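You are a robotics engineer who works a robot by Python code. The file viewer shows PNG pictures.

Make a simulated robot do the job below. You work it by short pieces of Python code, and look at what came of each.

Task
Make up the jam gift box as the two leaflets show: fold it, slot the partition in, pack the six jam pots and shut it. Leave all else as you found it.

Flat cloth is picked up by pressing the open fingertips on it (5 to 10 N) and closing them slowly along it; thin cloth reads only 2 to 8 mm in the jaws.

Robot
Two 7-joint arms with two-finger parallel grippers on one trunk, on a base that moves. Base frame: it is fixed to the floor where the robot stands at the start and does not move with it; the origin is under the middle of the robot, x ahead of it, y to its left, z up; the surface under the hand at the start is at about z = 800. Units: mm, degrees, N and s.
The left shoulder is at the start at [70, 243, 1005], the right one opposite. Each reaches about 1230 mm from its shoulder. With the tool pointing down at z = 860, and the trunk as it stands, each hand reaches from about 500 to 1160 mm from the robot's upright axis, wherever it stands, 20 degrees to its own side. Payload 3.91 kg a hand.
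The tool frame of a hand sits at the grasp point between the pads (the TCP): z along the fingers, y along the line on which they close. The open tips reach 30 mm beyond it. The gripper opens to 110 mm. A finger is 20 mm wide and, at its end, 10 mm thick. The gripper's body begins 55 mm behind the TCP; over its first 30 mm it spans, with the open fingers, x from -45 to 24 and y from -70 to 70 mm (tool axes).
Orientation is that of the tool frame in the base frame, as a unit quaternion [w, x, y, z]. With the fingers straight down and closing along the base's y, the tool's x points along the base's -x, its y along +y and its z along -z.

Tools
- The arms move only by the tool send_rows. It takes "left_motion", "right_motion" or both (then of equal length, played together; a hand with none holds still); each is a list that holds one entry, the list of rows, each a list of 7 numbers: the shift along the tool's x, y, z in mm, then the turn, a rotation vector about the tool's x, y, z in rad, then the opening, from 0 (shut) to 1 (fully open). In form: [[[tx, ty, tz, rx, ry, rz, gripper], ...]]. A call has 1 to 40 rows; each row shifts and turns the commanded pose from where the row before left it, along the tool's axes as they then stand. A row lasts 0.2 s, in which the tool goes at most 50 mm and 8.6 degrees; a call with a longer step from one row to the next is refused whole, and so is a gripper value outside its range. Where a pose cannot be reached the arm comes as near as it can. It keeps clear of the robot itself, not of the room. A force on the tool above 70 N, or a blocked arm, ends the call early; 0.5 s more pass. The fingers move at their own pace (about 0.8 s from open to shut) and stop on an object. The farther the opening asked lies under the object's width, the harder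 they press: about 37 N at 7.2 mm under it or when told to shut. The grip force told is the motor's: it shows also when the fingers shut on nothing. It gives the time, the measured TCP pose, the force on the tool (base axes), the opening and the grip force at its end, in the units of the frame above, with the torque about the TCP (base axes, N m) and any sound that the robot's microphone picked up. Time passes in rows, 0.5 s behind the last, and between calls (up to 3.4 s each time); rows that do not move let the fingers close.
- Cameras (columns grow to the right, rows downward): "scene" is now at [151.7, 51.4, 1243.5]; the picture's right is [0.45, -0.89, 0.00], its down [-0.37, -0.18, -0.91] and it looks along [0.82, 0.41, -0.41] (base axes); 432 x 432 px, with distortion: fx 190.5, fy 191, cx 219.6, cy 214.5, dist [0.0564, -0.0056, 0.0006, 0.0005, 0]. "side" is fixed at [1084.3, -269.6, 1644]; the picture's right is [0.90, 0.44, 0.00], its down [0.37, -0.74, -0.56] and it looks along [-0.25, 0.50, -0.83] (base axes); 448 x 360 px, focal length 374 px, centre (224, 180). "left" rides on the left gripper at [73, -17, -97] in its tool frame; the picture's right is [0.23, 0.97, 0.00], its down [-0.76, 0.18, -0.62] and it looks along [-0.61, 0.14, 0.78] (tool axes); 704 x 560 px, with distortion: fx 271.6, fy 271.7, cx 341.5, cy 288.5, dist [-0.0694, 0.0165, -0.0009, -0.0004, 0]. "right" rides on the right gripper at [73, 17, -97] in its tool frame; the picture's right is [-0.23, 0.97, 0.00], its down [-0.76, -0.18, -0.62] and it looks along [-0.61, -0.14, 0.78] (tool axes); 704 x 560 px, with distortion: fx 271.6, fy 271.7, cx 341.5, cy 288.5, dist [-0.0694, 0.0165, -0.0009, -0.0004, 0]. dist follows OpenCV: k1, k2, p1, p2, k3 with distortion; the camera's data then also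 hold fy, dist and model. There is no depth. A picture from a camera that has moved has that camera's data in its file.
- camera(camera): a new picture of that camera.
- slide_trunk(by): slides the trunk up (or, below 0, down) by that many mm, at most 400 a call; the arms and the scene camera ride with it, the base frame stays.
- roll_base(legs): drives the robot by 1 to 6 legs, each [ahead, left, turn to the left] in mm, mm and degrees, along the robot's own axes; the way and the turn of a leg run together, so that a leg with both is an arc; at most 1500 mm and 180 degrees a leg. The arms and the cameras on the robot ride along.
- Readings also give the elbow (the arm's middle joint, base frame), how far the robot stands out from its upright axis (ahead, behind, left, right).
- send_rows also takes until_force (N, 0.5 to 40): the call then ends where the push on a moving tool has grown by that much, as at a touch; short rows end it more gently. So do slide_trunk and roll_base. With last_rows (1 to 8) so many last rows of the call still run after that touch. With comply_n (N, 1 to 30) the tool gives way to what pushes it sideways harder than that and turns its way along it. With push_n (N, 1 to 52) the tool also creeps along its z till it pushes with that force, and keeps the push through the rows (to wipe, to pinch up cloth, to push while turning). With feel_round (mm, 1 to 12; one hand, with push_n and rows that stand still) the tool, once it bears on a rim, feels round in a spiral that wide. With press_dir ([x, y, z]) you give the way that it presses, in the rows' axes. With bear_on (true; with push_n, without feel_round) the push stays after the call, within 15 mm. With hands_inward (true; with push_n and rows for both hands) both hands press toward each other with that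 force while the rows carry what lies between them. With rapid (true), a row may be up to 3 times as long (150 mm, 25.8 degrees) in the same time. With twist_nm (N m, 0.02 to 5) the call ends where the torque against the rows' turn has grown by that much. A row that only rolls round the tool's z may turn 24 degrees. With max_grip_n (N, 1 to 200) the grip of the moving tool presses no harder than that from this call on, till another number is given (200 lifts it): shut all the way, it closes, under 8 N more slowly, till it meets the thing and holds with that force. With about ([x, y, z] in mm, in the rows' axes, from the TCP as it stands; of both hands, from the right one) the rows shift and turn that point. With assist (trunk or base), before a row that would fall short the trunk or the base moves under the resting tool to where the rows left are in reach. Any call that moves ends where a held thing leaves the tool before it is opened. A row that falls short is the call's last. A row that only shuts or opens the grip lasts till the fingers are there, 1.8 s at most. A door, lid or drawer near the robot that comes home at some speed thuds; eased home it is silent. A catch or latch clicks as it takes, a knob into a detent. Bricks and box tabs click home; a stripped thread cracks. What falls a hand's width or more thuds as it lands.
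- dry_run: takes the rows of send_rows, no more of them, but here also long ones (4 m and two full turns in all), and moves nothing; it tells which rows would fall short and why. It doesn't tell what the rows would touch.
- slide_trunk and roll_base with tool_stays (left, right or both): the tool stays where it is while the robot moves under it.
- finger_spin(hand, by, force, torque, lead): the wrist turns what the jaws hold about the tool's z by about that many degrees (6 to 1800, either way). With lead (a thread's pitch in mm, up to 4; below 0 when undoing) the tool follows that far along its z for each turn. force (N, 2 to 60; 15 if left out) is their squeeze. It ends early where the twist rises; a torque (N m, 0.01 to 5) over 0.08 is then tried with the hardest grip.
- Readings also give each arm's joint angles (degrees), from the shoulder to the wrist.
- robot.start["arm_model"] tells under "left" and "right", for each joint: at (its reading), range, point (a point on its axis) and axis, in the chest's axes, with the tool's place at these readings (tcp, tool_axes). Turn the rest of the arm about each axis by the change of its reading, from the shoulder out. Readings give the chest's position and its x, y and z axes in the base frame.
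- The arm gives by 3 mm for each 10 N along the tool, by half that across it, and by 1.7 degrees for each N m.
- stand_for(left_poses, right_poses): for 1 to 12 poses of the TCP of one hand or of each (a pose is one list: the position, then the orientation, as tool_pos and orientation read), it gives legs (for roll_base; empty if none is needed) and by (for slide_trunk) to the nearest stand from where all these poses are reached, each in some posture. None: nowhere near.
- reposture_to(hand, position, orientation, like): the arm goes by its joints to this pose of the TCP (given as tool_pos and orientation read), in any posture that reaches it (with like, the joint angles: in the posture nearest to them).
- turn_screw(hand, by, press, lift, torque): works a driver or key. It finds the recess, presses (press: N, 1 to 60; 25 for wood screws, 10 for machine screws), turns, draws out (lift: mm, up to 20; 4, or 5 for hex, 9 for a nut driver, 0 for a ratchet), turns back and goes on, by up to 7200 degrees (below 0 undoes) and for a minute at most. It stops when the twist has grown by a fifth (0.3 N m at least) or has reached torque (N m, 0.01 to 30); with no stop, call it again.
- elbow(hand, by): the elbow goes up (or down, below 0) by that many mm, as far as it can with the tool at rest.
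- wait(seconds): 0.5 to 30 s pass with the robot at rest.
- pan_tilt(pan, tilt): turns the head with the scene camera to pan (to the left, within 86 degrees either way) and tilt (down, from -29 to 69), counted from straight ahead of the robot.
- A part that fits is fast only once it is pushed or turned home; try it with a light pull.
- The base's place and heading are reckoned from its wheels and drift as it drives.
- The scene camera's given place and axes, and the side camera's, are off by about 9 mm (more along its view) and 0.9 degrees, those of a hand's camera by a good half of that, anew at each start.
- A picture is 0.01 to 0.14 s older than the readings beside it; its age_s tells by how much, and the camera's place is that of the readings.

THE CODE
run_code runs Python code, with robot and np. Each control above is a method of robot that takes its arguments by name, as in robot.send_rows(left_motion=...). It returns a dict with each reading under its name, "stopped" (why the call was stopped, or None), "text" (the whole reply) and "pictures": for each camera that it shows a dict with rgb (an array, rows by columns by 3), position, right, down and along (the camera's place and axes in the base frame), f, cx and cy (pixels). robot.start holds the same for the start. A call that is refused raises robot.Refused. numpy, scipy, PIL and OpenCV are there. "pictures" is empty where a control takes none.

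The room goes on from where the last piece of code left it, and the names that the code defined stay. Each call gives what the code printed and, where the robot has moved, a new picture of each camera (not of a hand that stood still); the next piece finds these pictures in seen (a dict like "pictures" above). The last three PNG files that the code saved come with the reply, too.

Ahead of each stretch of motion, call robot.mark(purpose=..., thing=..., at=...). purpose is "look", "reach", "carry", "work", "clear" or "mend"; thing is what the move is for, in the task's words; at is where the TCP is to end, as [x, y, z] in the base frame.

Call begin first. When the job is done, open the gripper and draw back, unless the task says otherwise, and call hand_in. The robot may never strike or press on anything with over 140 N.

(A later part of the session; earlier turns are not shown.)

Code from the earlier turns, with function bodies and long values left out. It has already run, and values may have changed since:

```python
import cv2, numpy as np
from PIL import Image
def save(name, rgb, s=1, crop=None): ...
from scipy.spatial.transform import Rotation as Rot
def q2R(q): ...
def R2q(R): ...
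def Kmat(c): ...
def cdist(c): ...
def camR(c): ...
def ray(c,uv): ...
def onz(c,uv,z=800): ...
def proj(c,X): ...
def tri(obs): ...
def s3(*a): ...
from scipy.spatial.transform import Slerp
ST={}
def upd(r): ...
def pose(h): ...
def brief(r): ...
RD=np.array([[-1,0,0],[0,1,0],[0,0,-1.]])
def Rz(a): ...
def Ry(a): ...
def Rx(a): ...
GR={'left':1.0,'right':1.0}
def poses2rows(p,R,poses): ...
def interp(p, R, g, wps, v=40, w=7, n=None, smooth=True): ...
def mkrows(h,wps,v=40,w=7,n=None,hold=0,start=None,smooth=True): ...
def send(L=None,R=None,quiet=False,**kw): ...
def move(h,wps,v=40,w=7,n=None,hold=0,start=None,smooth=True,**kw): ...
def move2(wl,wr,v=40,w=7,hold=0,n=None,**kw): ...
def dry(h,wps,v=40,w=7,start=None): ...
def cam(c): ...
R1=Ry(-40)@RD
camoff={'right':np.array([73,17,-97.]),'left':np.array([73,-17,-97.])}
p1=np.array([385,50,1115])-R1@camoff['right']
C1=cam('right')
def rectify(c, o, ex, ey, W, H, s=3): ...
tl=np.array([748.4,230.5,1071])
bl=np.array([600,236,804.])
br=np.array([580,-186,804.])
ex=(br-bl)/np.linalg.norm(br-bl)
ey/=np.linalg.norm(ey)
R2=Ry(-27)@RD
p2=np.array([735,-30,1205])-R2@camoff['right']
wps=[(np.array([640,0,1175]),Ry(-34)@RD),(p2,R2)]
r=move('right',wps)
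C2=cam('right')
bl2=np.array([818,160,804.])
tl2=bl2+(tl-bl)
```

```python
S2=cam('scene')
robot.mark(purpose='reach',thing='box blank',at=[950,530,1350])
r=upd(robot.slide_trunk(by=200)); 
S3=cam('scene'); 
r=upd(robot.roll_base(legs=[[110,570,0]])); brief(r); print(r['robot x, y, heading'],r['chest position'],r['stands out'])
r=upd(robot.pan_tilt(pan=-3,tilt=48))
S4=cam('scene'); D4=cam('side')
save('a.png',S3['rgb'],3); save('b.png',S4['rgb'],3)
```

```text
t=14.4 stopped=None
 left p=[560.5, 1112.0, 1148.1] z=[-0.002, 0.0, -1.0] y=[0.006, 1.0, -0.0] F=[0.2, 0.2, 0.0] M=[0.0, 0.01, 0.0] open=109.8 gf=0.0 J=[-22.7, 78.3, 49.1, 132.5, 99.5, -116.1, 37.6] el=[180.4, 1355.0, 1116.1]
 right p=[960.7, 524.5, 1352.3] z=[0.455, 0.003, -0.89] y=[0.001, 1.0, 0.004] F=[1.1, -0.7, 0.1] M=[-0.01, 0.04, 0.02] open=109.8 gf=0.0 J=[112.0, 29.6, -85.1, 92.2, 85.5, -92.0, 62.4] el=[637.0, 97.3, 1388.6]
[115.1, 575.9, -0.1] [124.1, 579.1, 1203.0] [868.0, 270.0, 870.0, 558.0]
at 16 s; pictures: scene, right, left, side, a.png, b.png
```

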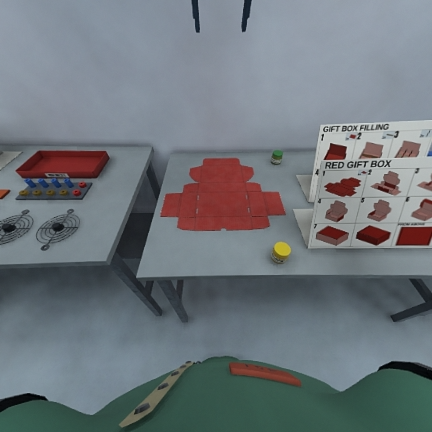

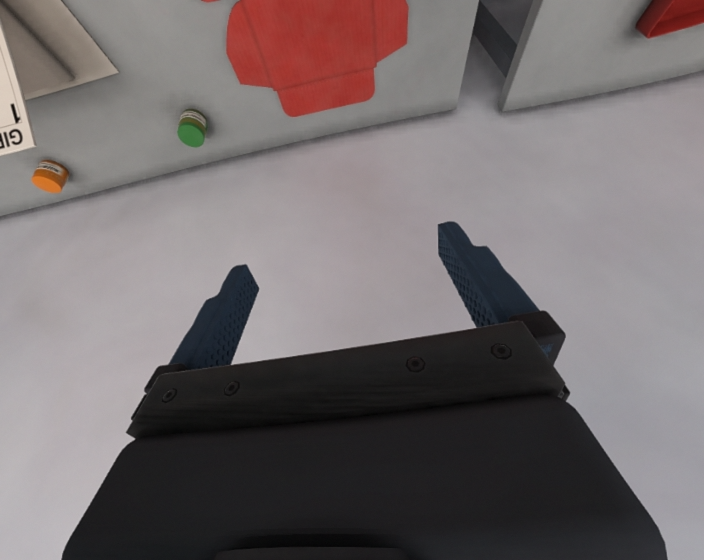

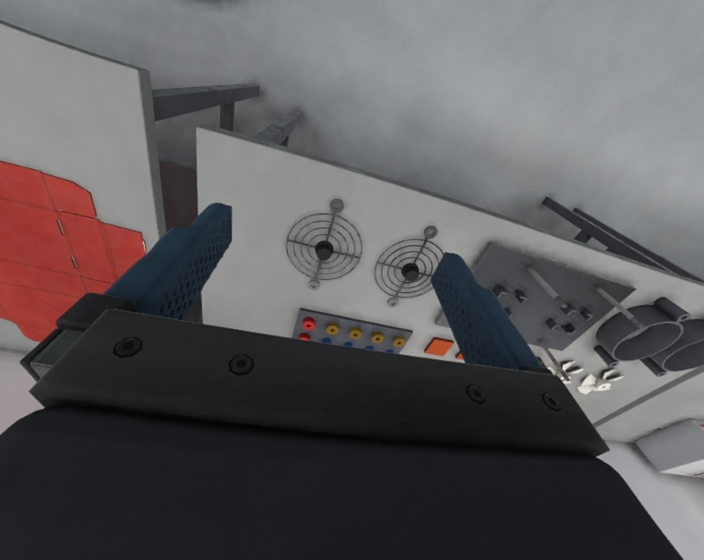

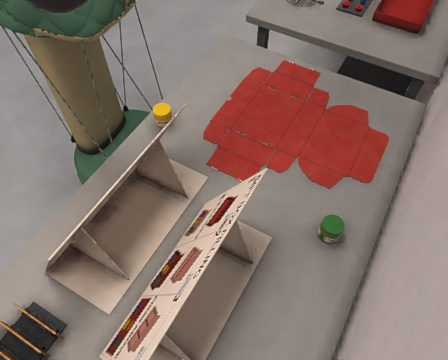

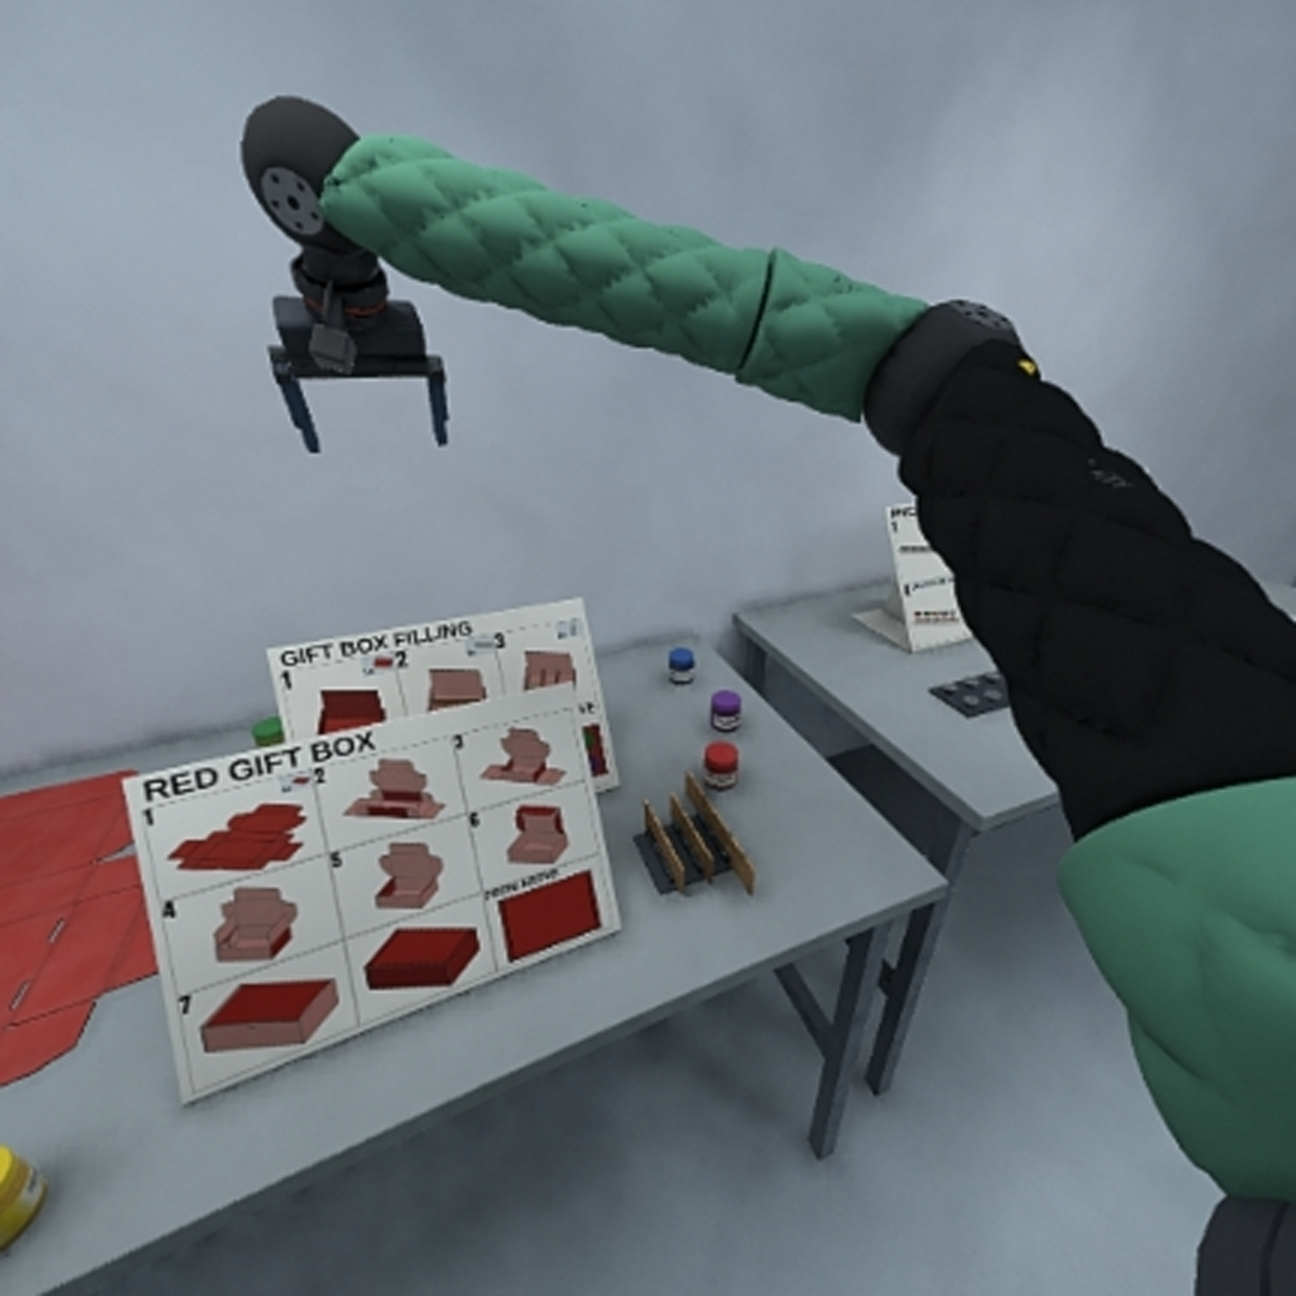

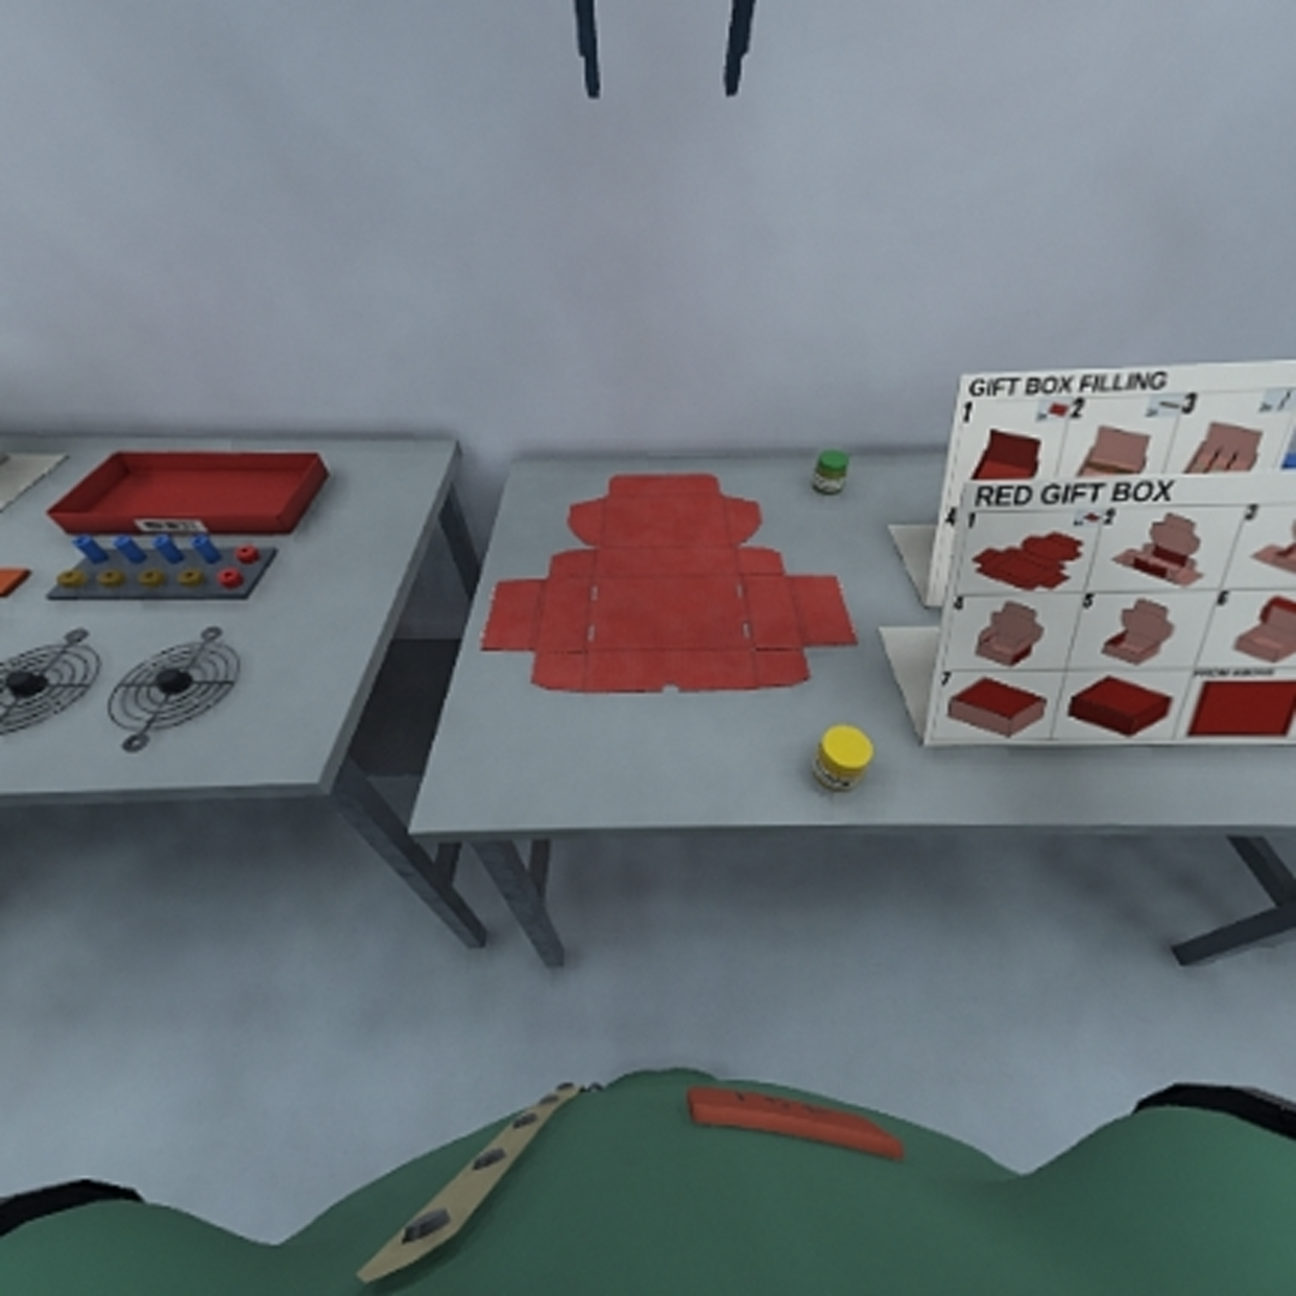

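```python
C4=cam('right'); L4=cam('left')
robot.mark(purpose='reach',thing='box blank',at=[810,500,1100])
r=move2([([680,750,1010],RD)],[([810,500,1100],RD)])
C5=cam('right'); L5=cam('left'); S5=cam('scene'); D5=cam('side')
def topview(c,x0,x1,y0,y1,z=800,s=2):
    # picture: up = +x, left = +y
    return rectify(c,[x1,y1,z],[0,-1,0],[-1,0,0],y1-y0,x1-x0,s)
Image.fromarray(topview(C5,640,1240,220,840,802,2)).save('a.png')
Image.fromarray(topview(L5,640,1000,400,840,802,3)).save('b.png')
```

```text
t=19.5 stopped=None
 left p=[679.1, 750.2, 1010.1] z=[-0.002, -0.002, -1.0] y=[0.006, 1.0, -0.002] F=[0.1, -0.1, 0.3] M=[0.0, 0.0, 0.0] open=109.8 gf=0.1 J=[-51.6, 136.4, 46.4, 132.5, 101.1, -61.6, 75.6] el=[523.8, 1169.4, 1437.0]
 right p=[809.7, 499.1, 1099.4] z=[0.004, 0.002, -1.0] y=[0.002, 1.0, 0.002] F=[-0.2, -0.1, -0.4] M=[0.02, 0.01, 0.03] open=109.8 gf=0.2 J=[98.5, 37.9, -89.5, 112.2, 97.7, -92.4, 74.3] el=[627.2, 28.1, 1267.4]
 # left joints allow a turn about the tool's z of: [250.0, -100.0]
 # right joints allow a turn about the tool's z of: [100.0, -240.0]
at 20 s; pictures: scene, right, left, side, a.png, b.png
```

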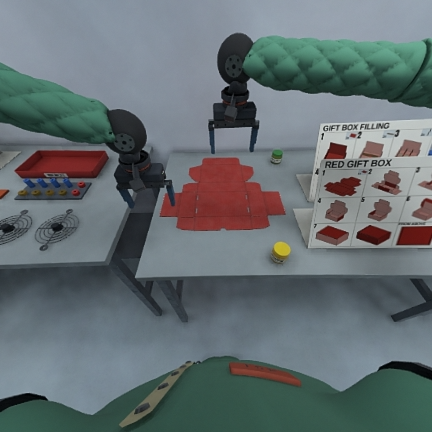

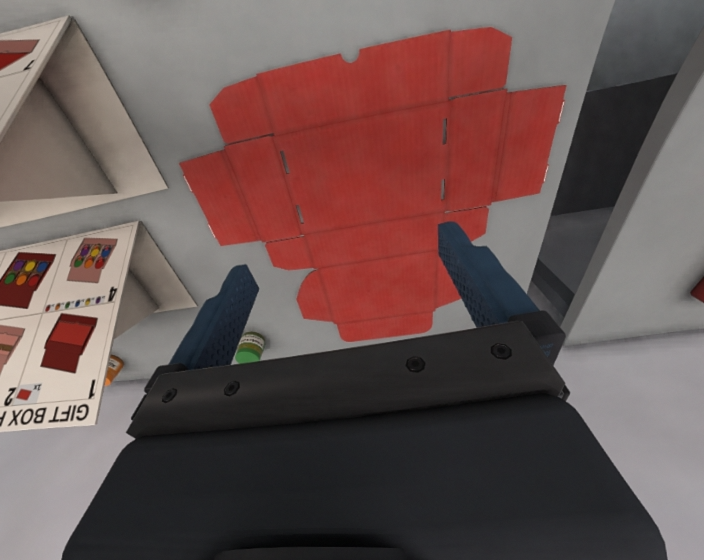

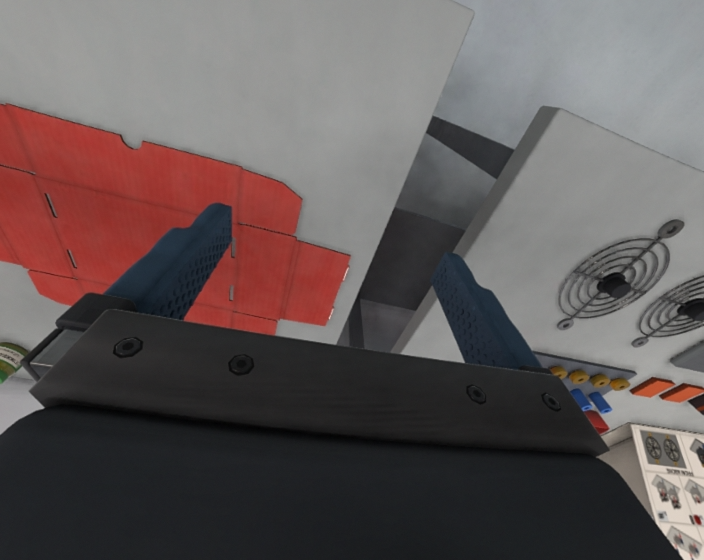

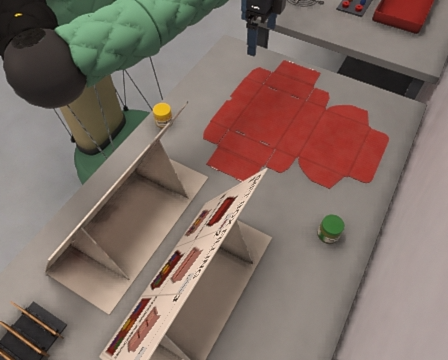

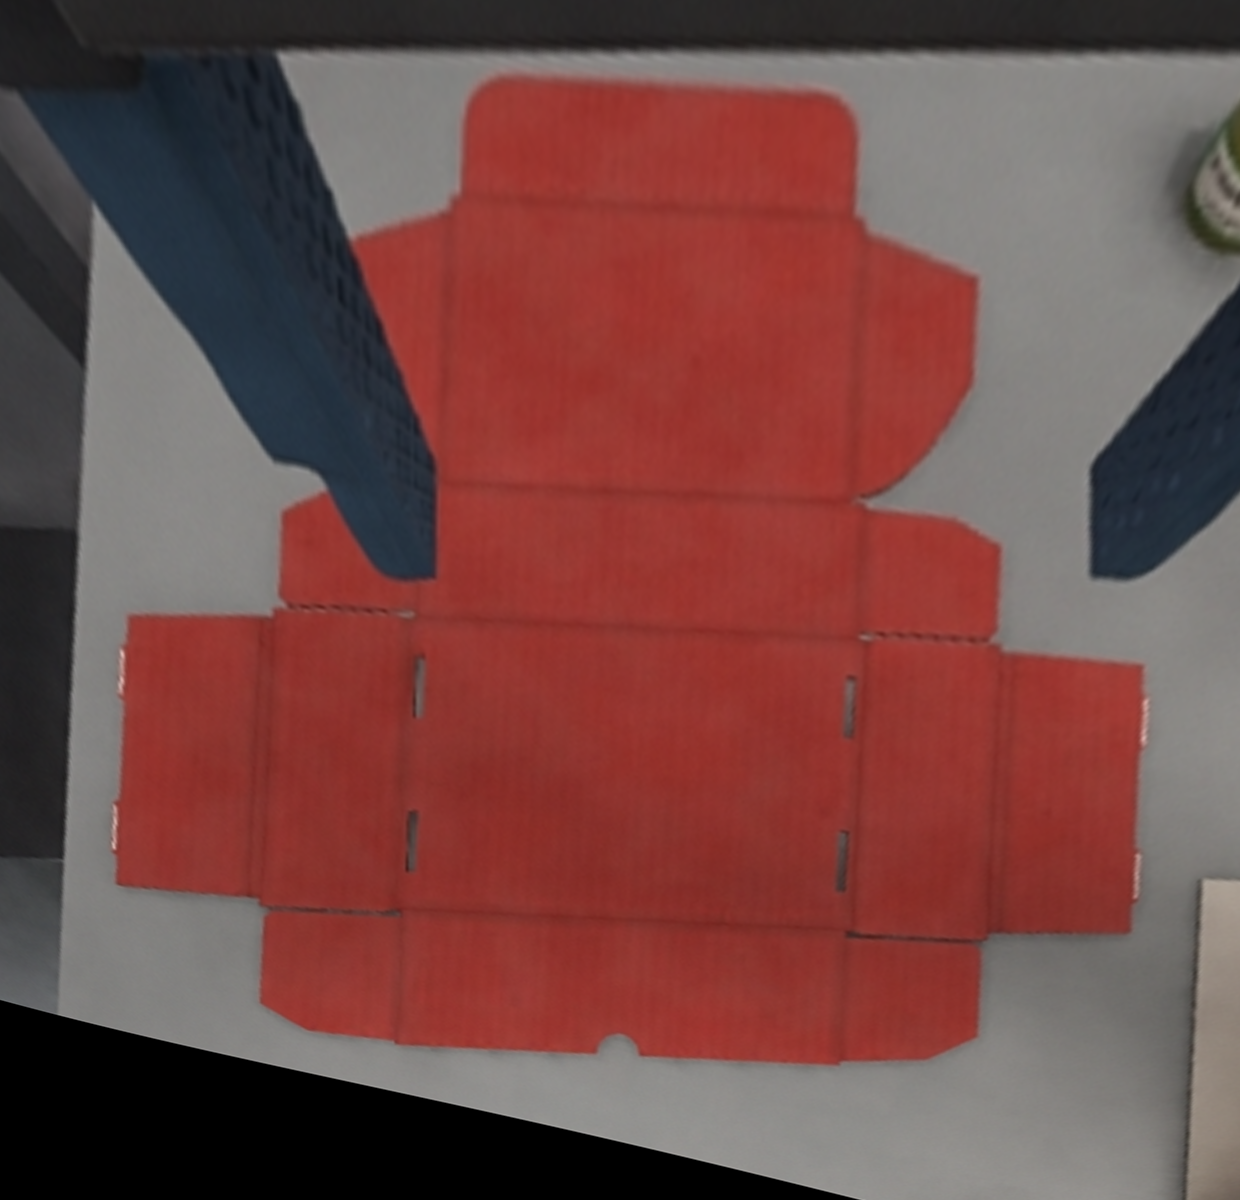

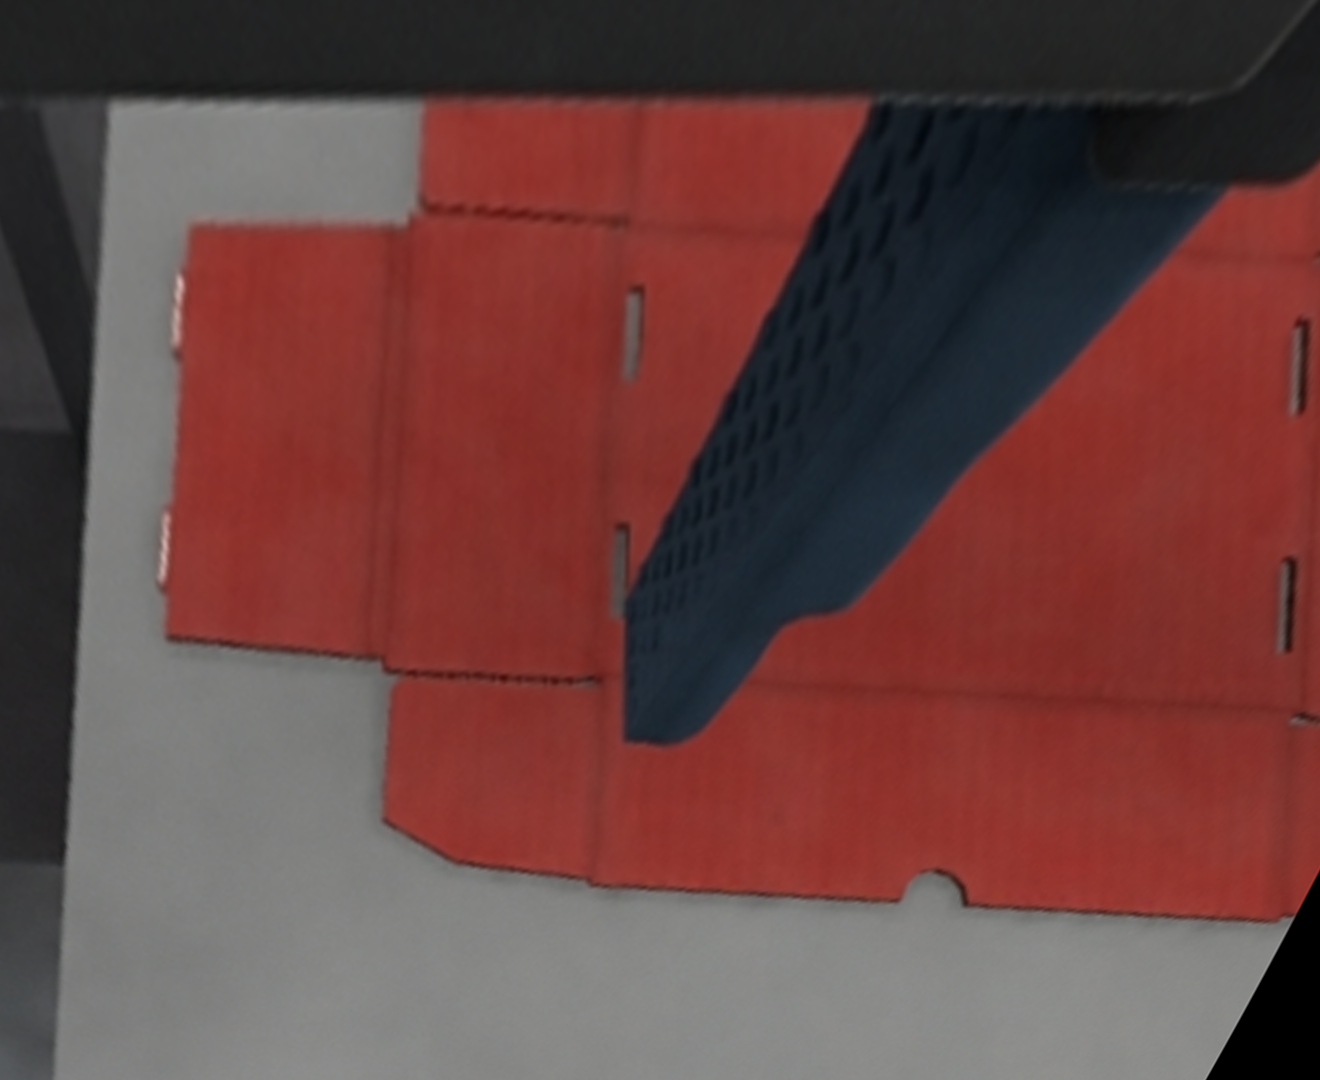

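```python
def tv2px(c,uv,x1,y1,z,s): return proj(c,[x1-uv[1]/s,y1-uv[0]/s,z])[0]
pairs=dict(lsb=((416,655),(627,286)),lsf=((408,811),(614,524)),rsb=((845,738),(1290,415)),rsf=((837,891),(1277,654)),fwl=((397,1043),(589,884)),fwr=((839,1064),(1279,920)),notch=((597,1052),(902,901)),ear=((261,1003),(384,820)),lif=((117,885),(166,637)),lib=((129,616),(191,225)),lof=((260,907),(384,669)),lob=((274,608),(409,213)))
for k,(a,b) in pairs.items():
    print(k,tri([(C5,tv2px(C5,a,1240,840,802,2)),(L5,tv2px(L5,b,1000,840,802,3))]))
Image.fromarray(topview(D5,640,1240,220,840,802,2)).save('a.png')
save('b.png',L5['rgb'],4,(80,100,380,350))
save('c.png',L4['rgb'],5,(0,140,200,350))
```

```text
lsb (array([911.5, 631. , 798.4]), [1.9538513163749447, 1.9242803095029597])
lsf (array([832.8, 635.2, 796.6]), [2.715492171457057, 2.726681126358287])
rsb (array([864.6, 415.6, 805.4]), [4.126540796795758, 4.9655268399046255])
rsf (array([788. , 418.4, 802.8]), [5.9376565830941175, 7.774827767942257])
fwl (array([713.7, 642.6, 790. ]), [4.967770099141602, 4.964422226167025])
fwr (array([700.6, 416.7, 800.6]), [8.377573863634206, 13.512462776836843])
notch (array([707.5, 538.8, 796. ]), [7.00397343842735, 7.9068873349344315])
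ear (array([735.4, 713.2, 788.9]), [3.649509270238023, 3.4952291023955886])
lif (array([797.9, 788.5, 788.4]), [1.8877924441642653, 1.7207558336379476])
lib (array([934. , 778.4, 795.2]), [1.1088054930964872, 0.9900524344029563])
lof (array([785.5, 712.9, 791.7]), [2.3950822606518414, 2.311979545497369])
lob (array([937.2, 704.1, 796.3]), [1.238504137819535, 1.1616552610575113])
at 20 s; pictures: a.png, b.png, c.png
```

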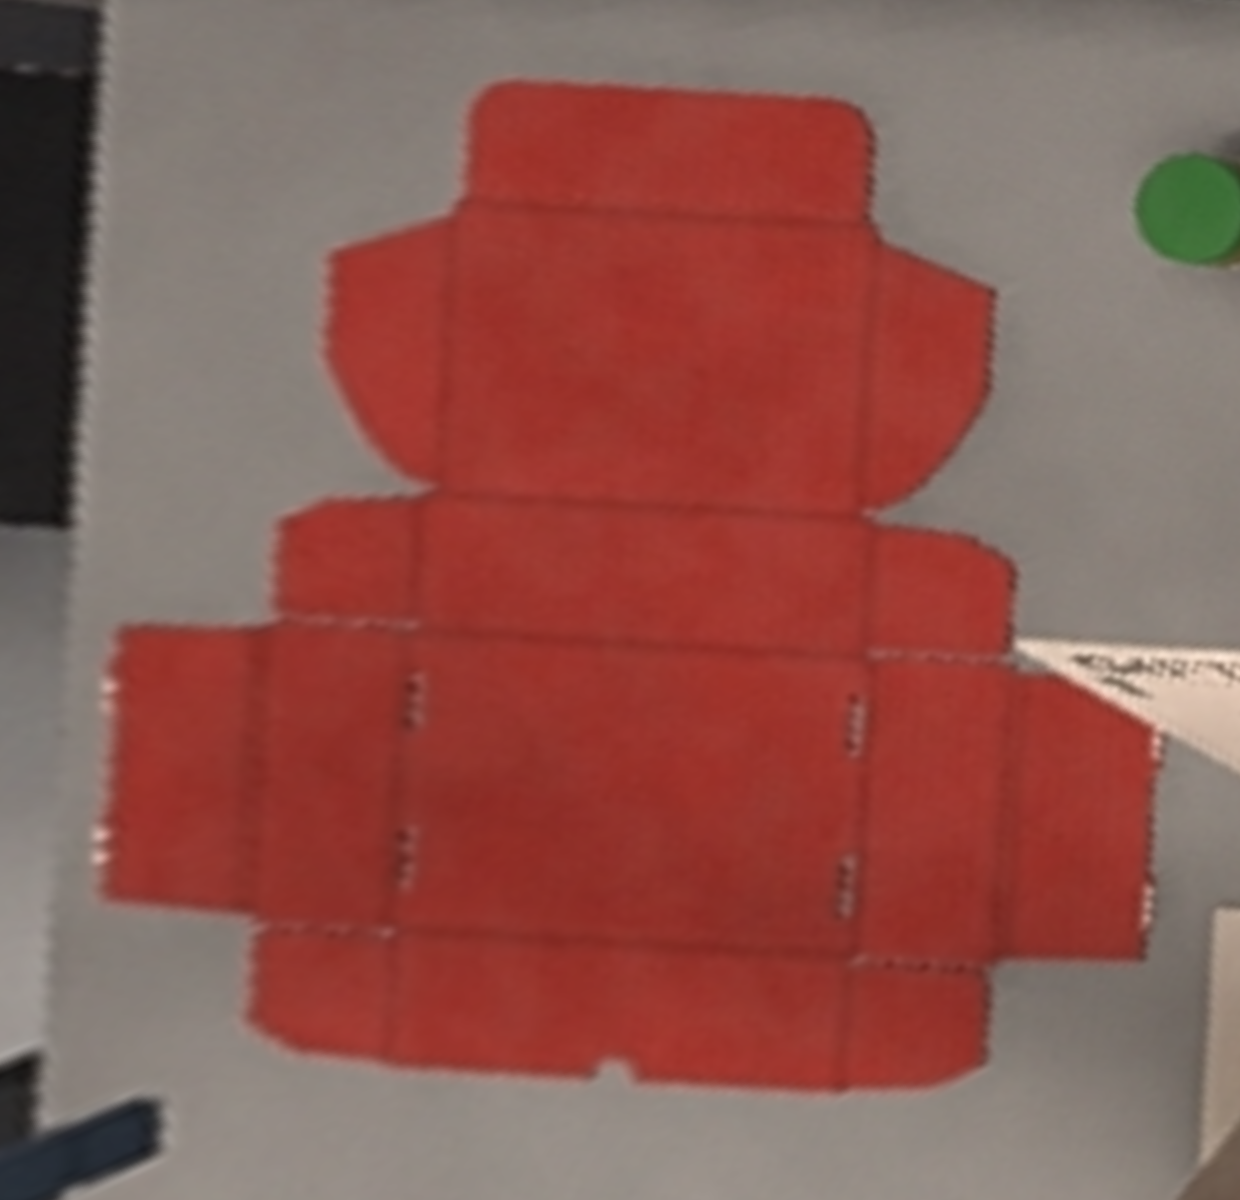

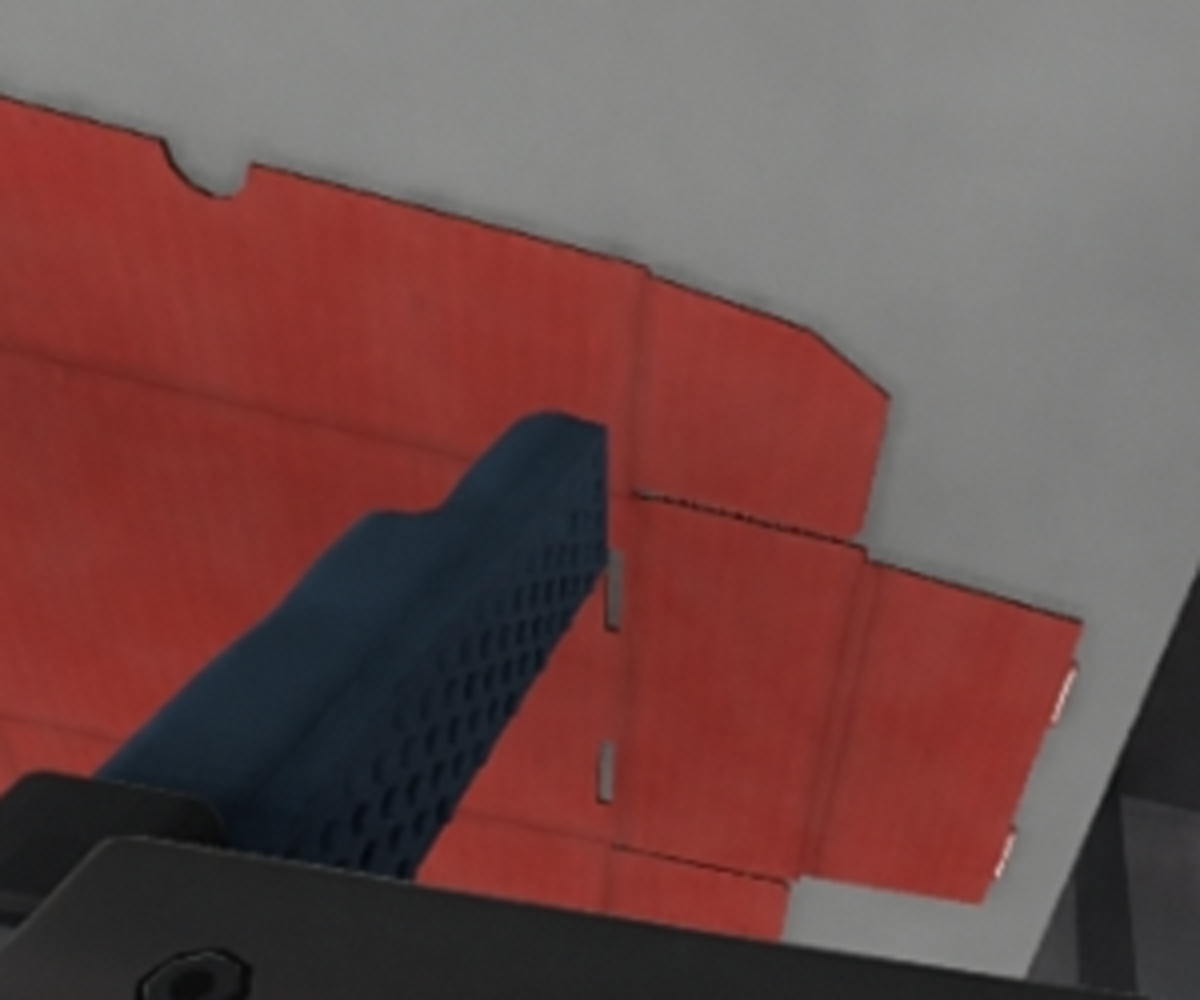

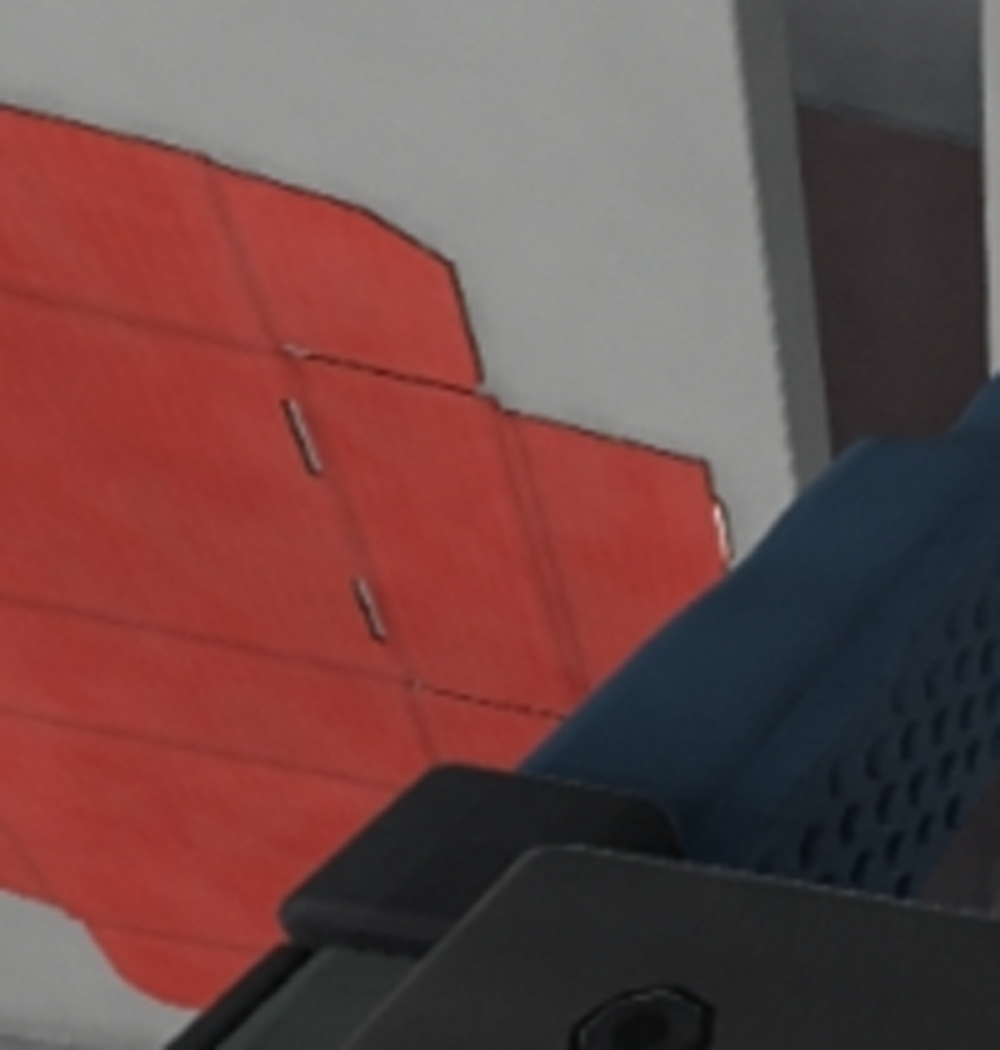

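```python
refpts=dict(lsb=(419,686),lsf=(411,841),rsb=(850,707),rsf=(842,861),fwl=(397,1043),fwr=(839,1064),notch=(618,1045),earL=(261,1003),earL2=(310,1030),earR=(977,1036),earR2=(930,1058),lif=(117,885),lib=(129,616),lof=(262,903),lob=(276,608),rif=(1130,933),rib=(1144,664),rof=(985,938),rob=(1000,646),bearL=(283,512),bearR=(1000,547),dustR=(977,277),dustR0=(865,500),tuckR=(860,222),tuckL=(456,203),tuckRR=(848,102),tuckLL=(478,85),dustL=(330,253),dustL0=(435,488))
views=dict(C5=(C5,'right'),C4=(C4,'right'),L5=(L5,'left'),L4=(L4,'left'),S4=(S4,'scene'),D5=(D5,'side'))
def redness(im):
    f=im.astype(np.float32); return (f[...,0]-0.5*(f[...,1]+f[...,2]))
TV={k:topview(c,640,1240,220,840,802,2) for k,(c,_) in views.items()}
ref=redness(TV['D5']); ref5=redness(TV['C5'])
obs={}
for n,(u,v) in refpts.items():
    base=ref5
    if n in('dustL','dustL0'): base=ref
    T=base[v-22:v+23,u-22:u+23]
    for k in views:
        im=redness(TV[k]); w=60
        u0=max(u-w,0);v0=max(v-w,0)
        sub=im[v0:v+w+1,u0:u+w+1]
        m=cv2.matchTemplate(sub,T,cv2.TM_CCOEFF_NORMED)
        _,mx,_,(a,b)=cv2.minMaxLoc(m)
        if mx>0.88 and 0<a<m.shape[1]-1 and 0<b<m.shape[0]-1:
            da=0.5*(m[b,a-1]-m[b,a+1])/(m[b,a-1]-2*m[b,a]+m[b,a+1]); db=0.5*(m[b-1,a]-m[b+1,a])/(m[b-1,a]-2*m[b,a]+m[b+1,a])
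            uu,vv=u0+a+da+22,v0+b+db+22
            patch=TV[k][int(vv)-20:int(vv)+20,int(uu)-20:int(uu)+20].astype(float)
            if (patch.sum(2)<150).mean()>0.08 or ((patch[...,2]-patch[...,0])>15).mean()>0.03 and k!='S4': continue
            obs[(n,k)]=(tv2px(views[k][0],(uu,vv),1240,840,802,2),round(mx,2),(round(uu-u,1),round(vv-v,1)))
for n in refpts: print(n,{k:obs[(n,k)][2] for k in views if (n,k) in obs})
save('a.png',np.hstack([C4['rgb'][210:340,180:280],C4['rgb'][210:340,420:520]]),7)
save('b.png',np.hstack([L4['rgb'][190:320,150:250],L4['rgb'][220:350,415:515]]),7)
```

```text
lsb {'C5': (np.float32(0.0), np.float32(0.0)), 'L5': (np.float32(3.1), np.float32(16.2)), 'L4': (np.float32(16.8), np.float32(16.9))}
lsf {'C5': (np.float32(0.0), np.float32(0.0)), 'L4': (np.float32(14.9), np.float32(20.0))}
rsb {'C5': (np.float32(-0.0), np.float32(-0.0))}
rsf {'C5': (np.float32(-0.0), np.float32(0.0))}
fwl {'C5': (np.float32(0.0), np.float32(-0.0)), 'L5': (np.float32(-2.3), np.float32(25.2)), 'L4': (np.float32(12.6), np.float32(26.9)), 'S4': (np.float32(-13.0), np.float32(-0.2)), 'D5': (np.float32(-9.9), np.float32(22.0))}
fwr {'C5': (np.float32(0.0), np.float32(-0.0)), 'L5': (np.float32(4.1), np.float32(29.2)), 'S4': (np.float32(8.4), np.float32(-5.7)), 'D5': (np.float32(1.8), np.float32(28.0))}
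notch {'C5': (np.float32(0.0), np.float32(-0.0)), 'L5': (np.float32(5.7), np.float32(26.3)), 'S4': (np.float32(-2.7), np.float32(1.3)), 'D5': (np.float32(-5.0), np.float32(28.3))}
earL {'C5': (np.float32(0.0), np.float32(-0.0)), 'L5': (np.float32(-3.8), np.float32(23.7)), 'L4': (np.float32(8.1), np.float32(25.4)), 'S4': (np.float32(-12.1), np.float32(0.9)), 'D5': (np.float32(-12.5), np.float32(22.0))}
earL2 {'C5': (np.float32(0.0), np.float32(-0.0)), 'L5': (np.float32(-3.5), np.float32(24.3)), 'L4': (np.float32(10.3), np.float32(26.1)), 'S4': (np.float32(-9.0), np.float32(1.0)), 'D5': (np.float32(-5.5), np.float32(22.6))}
earR {'C5': (np.float32(-0.0), np.float32(-0.0)), 'S4': (np.float32(9.4), np.float32(-7.8)), 'D5': (np.float32(5.2), np.float32(29.2))}
earR2 {'C5': (np.float32(-0.0), np.float32(-0.0)), 'S4': (np.float32(7.3), np.float32(-7.2)), 'D5': (np.float32(6.8), np.float32(28.1))}
lif {'C5': (np.float32(0.0), np.float32(-0.0)), 'L5': (np.float32(-5.7), np.float32(19.8)), 'L4': (np.float32(5.0), np.float32(21.8)), 'S4': (np.float32(-16.9), np.float32(-2.3)), 'D5': (np.float32(-15.2), np.float32(16.5))}
lib {'C5': (np.float32(0.0), np.float32(0.0)), 'L5': (np.float32(-2.2), np.float32(14.4)), 'S4': (np.float32(-20.0), np.float32(-16.4)), 'D5': (np.float32(-10.7), np.float32(12.6))}
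lof {'C5': (np.float32(-0.0), np.float32(0.0)), 'L5': (np.float32(-3.3), np.float32(21.2)), 'L4': (np.float32(9.8), np.float32(22.3)), 'S4': (np.float32(-17.3), np.float32(-3.3)), 'D5': (np.float32(-7.7), np.float32(17.4))}
lob {'C5': (np.float32(-0.0), np.float32(-0.0)), 'L5': (np.float32(-0.0), np.float32(13.9)), 'S4': (np.float32(-18.2), np.float32(-17.9)), 'D5': (np.float32(-5.4), np.float32(11.3))}
rif {'C5': (np.float32(-0.0), np.float32(-0.0)), 'S4': (np.float32(15.9), np.float32(-14.5)), 'D5': (np.float32(11.4), np.float32(27.9))}
rib {'C5': (np.float32(-0.0), np.float32(0.0)), 'S4': (np.float32(18.7), np.float32(-37.4))}
rof {'C5': (np.float32(0.0), np.float32(0.0)), 'S4': (np.float32(10.1), np.float32(-13.2)), 'D5': (np.float32(6.3), np.float32(28.0))}
rob {'C5': (np.float32(0.0), np.float32(-0.0)), 'L5': (np.float32(23.6), np.float32(15.0)), 'S4': (np.float32(11.8), np.float32(-31.1)), 'D5': (np.float32(9.5), np.float32(20.0))}
bearL {'C5': (np.float32(0.0), np.float32(0.0)), 'S4': (np.float32(-16.4), np.float32(-25.8)), 'D5': (np.float32(-4.9), np.float32(10.7))}
bearR {'C5': (np.float32(-0.0), np.float32(0.0)), 'L5': (np.float32(25.2), np.float32(11.5)), 'S4': (np.float32(8.6), np.float32(-37.4)), 'D5': (np.float32(11.8), np.float32(17.8))}
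dustR {'C5': (np.float32(-0.0), np.float32(0.0)), 'C4': (np.float32(8.3), np.float32(-23.7)), 'D5': (np.float32(14.1), np.float32(12.3))}
dustR0 {'C5': (np.float32(-0.0), np.float32(0.0)), 'D5': (np.float32(8.8), np.float32(15.2))}
tuckR {'C5': (np.float32(0.0), np.float32(-0.0)), 'C4': (np.float32(6.8), np.float32(-25.4)), 'L4': (np.float32(36.3), np.float32(5.5)), 'D5': (np.float32(12.1), np.float32(9.0))}
tuckL {'C5': (np.float32(-0.0), np.float32(-0.0)), 'C4': (np.float32(1.3), np.float32(-25.3)), 'S4': (np.float32(-12.5), np.float32(-35.9)), 'D5': (np.float32(4.1), np.float32(4.8))}
tuckRR {'C5': (np.float32(-0.0), np.float32(0.0)), 'C4': (np.float32(7.9), np.float32(-25.1)), 'D5': (np.float32(13.8), np.float32(9.1))}
tuckLL {'C5': (np.float32(-0.0), np.float32(0.0)), 'C4': (np.float32(1.0), np.float32(-25.2)), 'D5': (np.float32(2.2), np.float32(6.1))}
dustL {'C4': (np.float32(0.6), np.float32(-30.7)), 'D5': (np.float32(-0.0), np.float32(0.0))}
dustL0 {'D5': (np.float32(-0.0), np.float32(0.0))}
at 20 s; pictures: a.png, b.png
```

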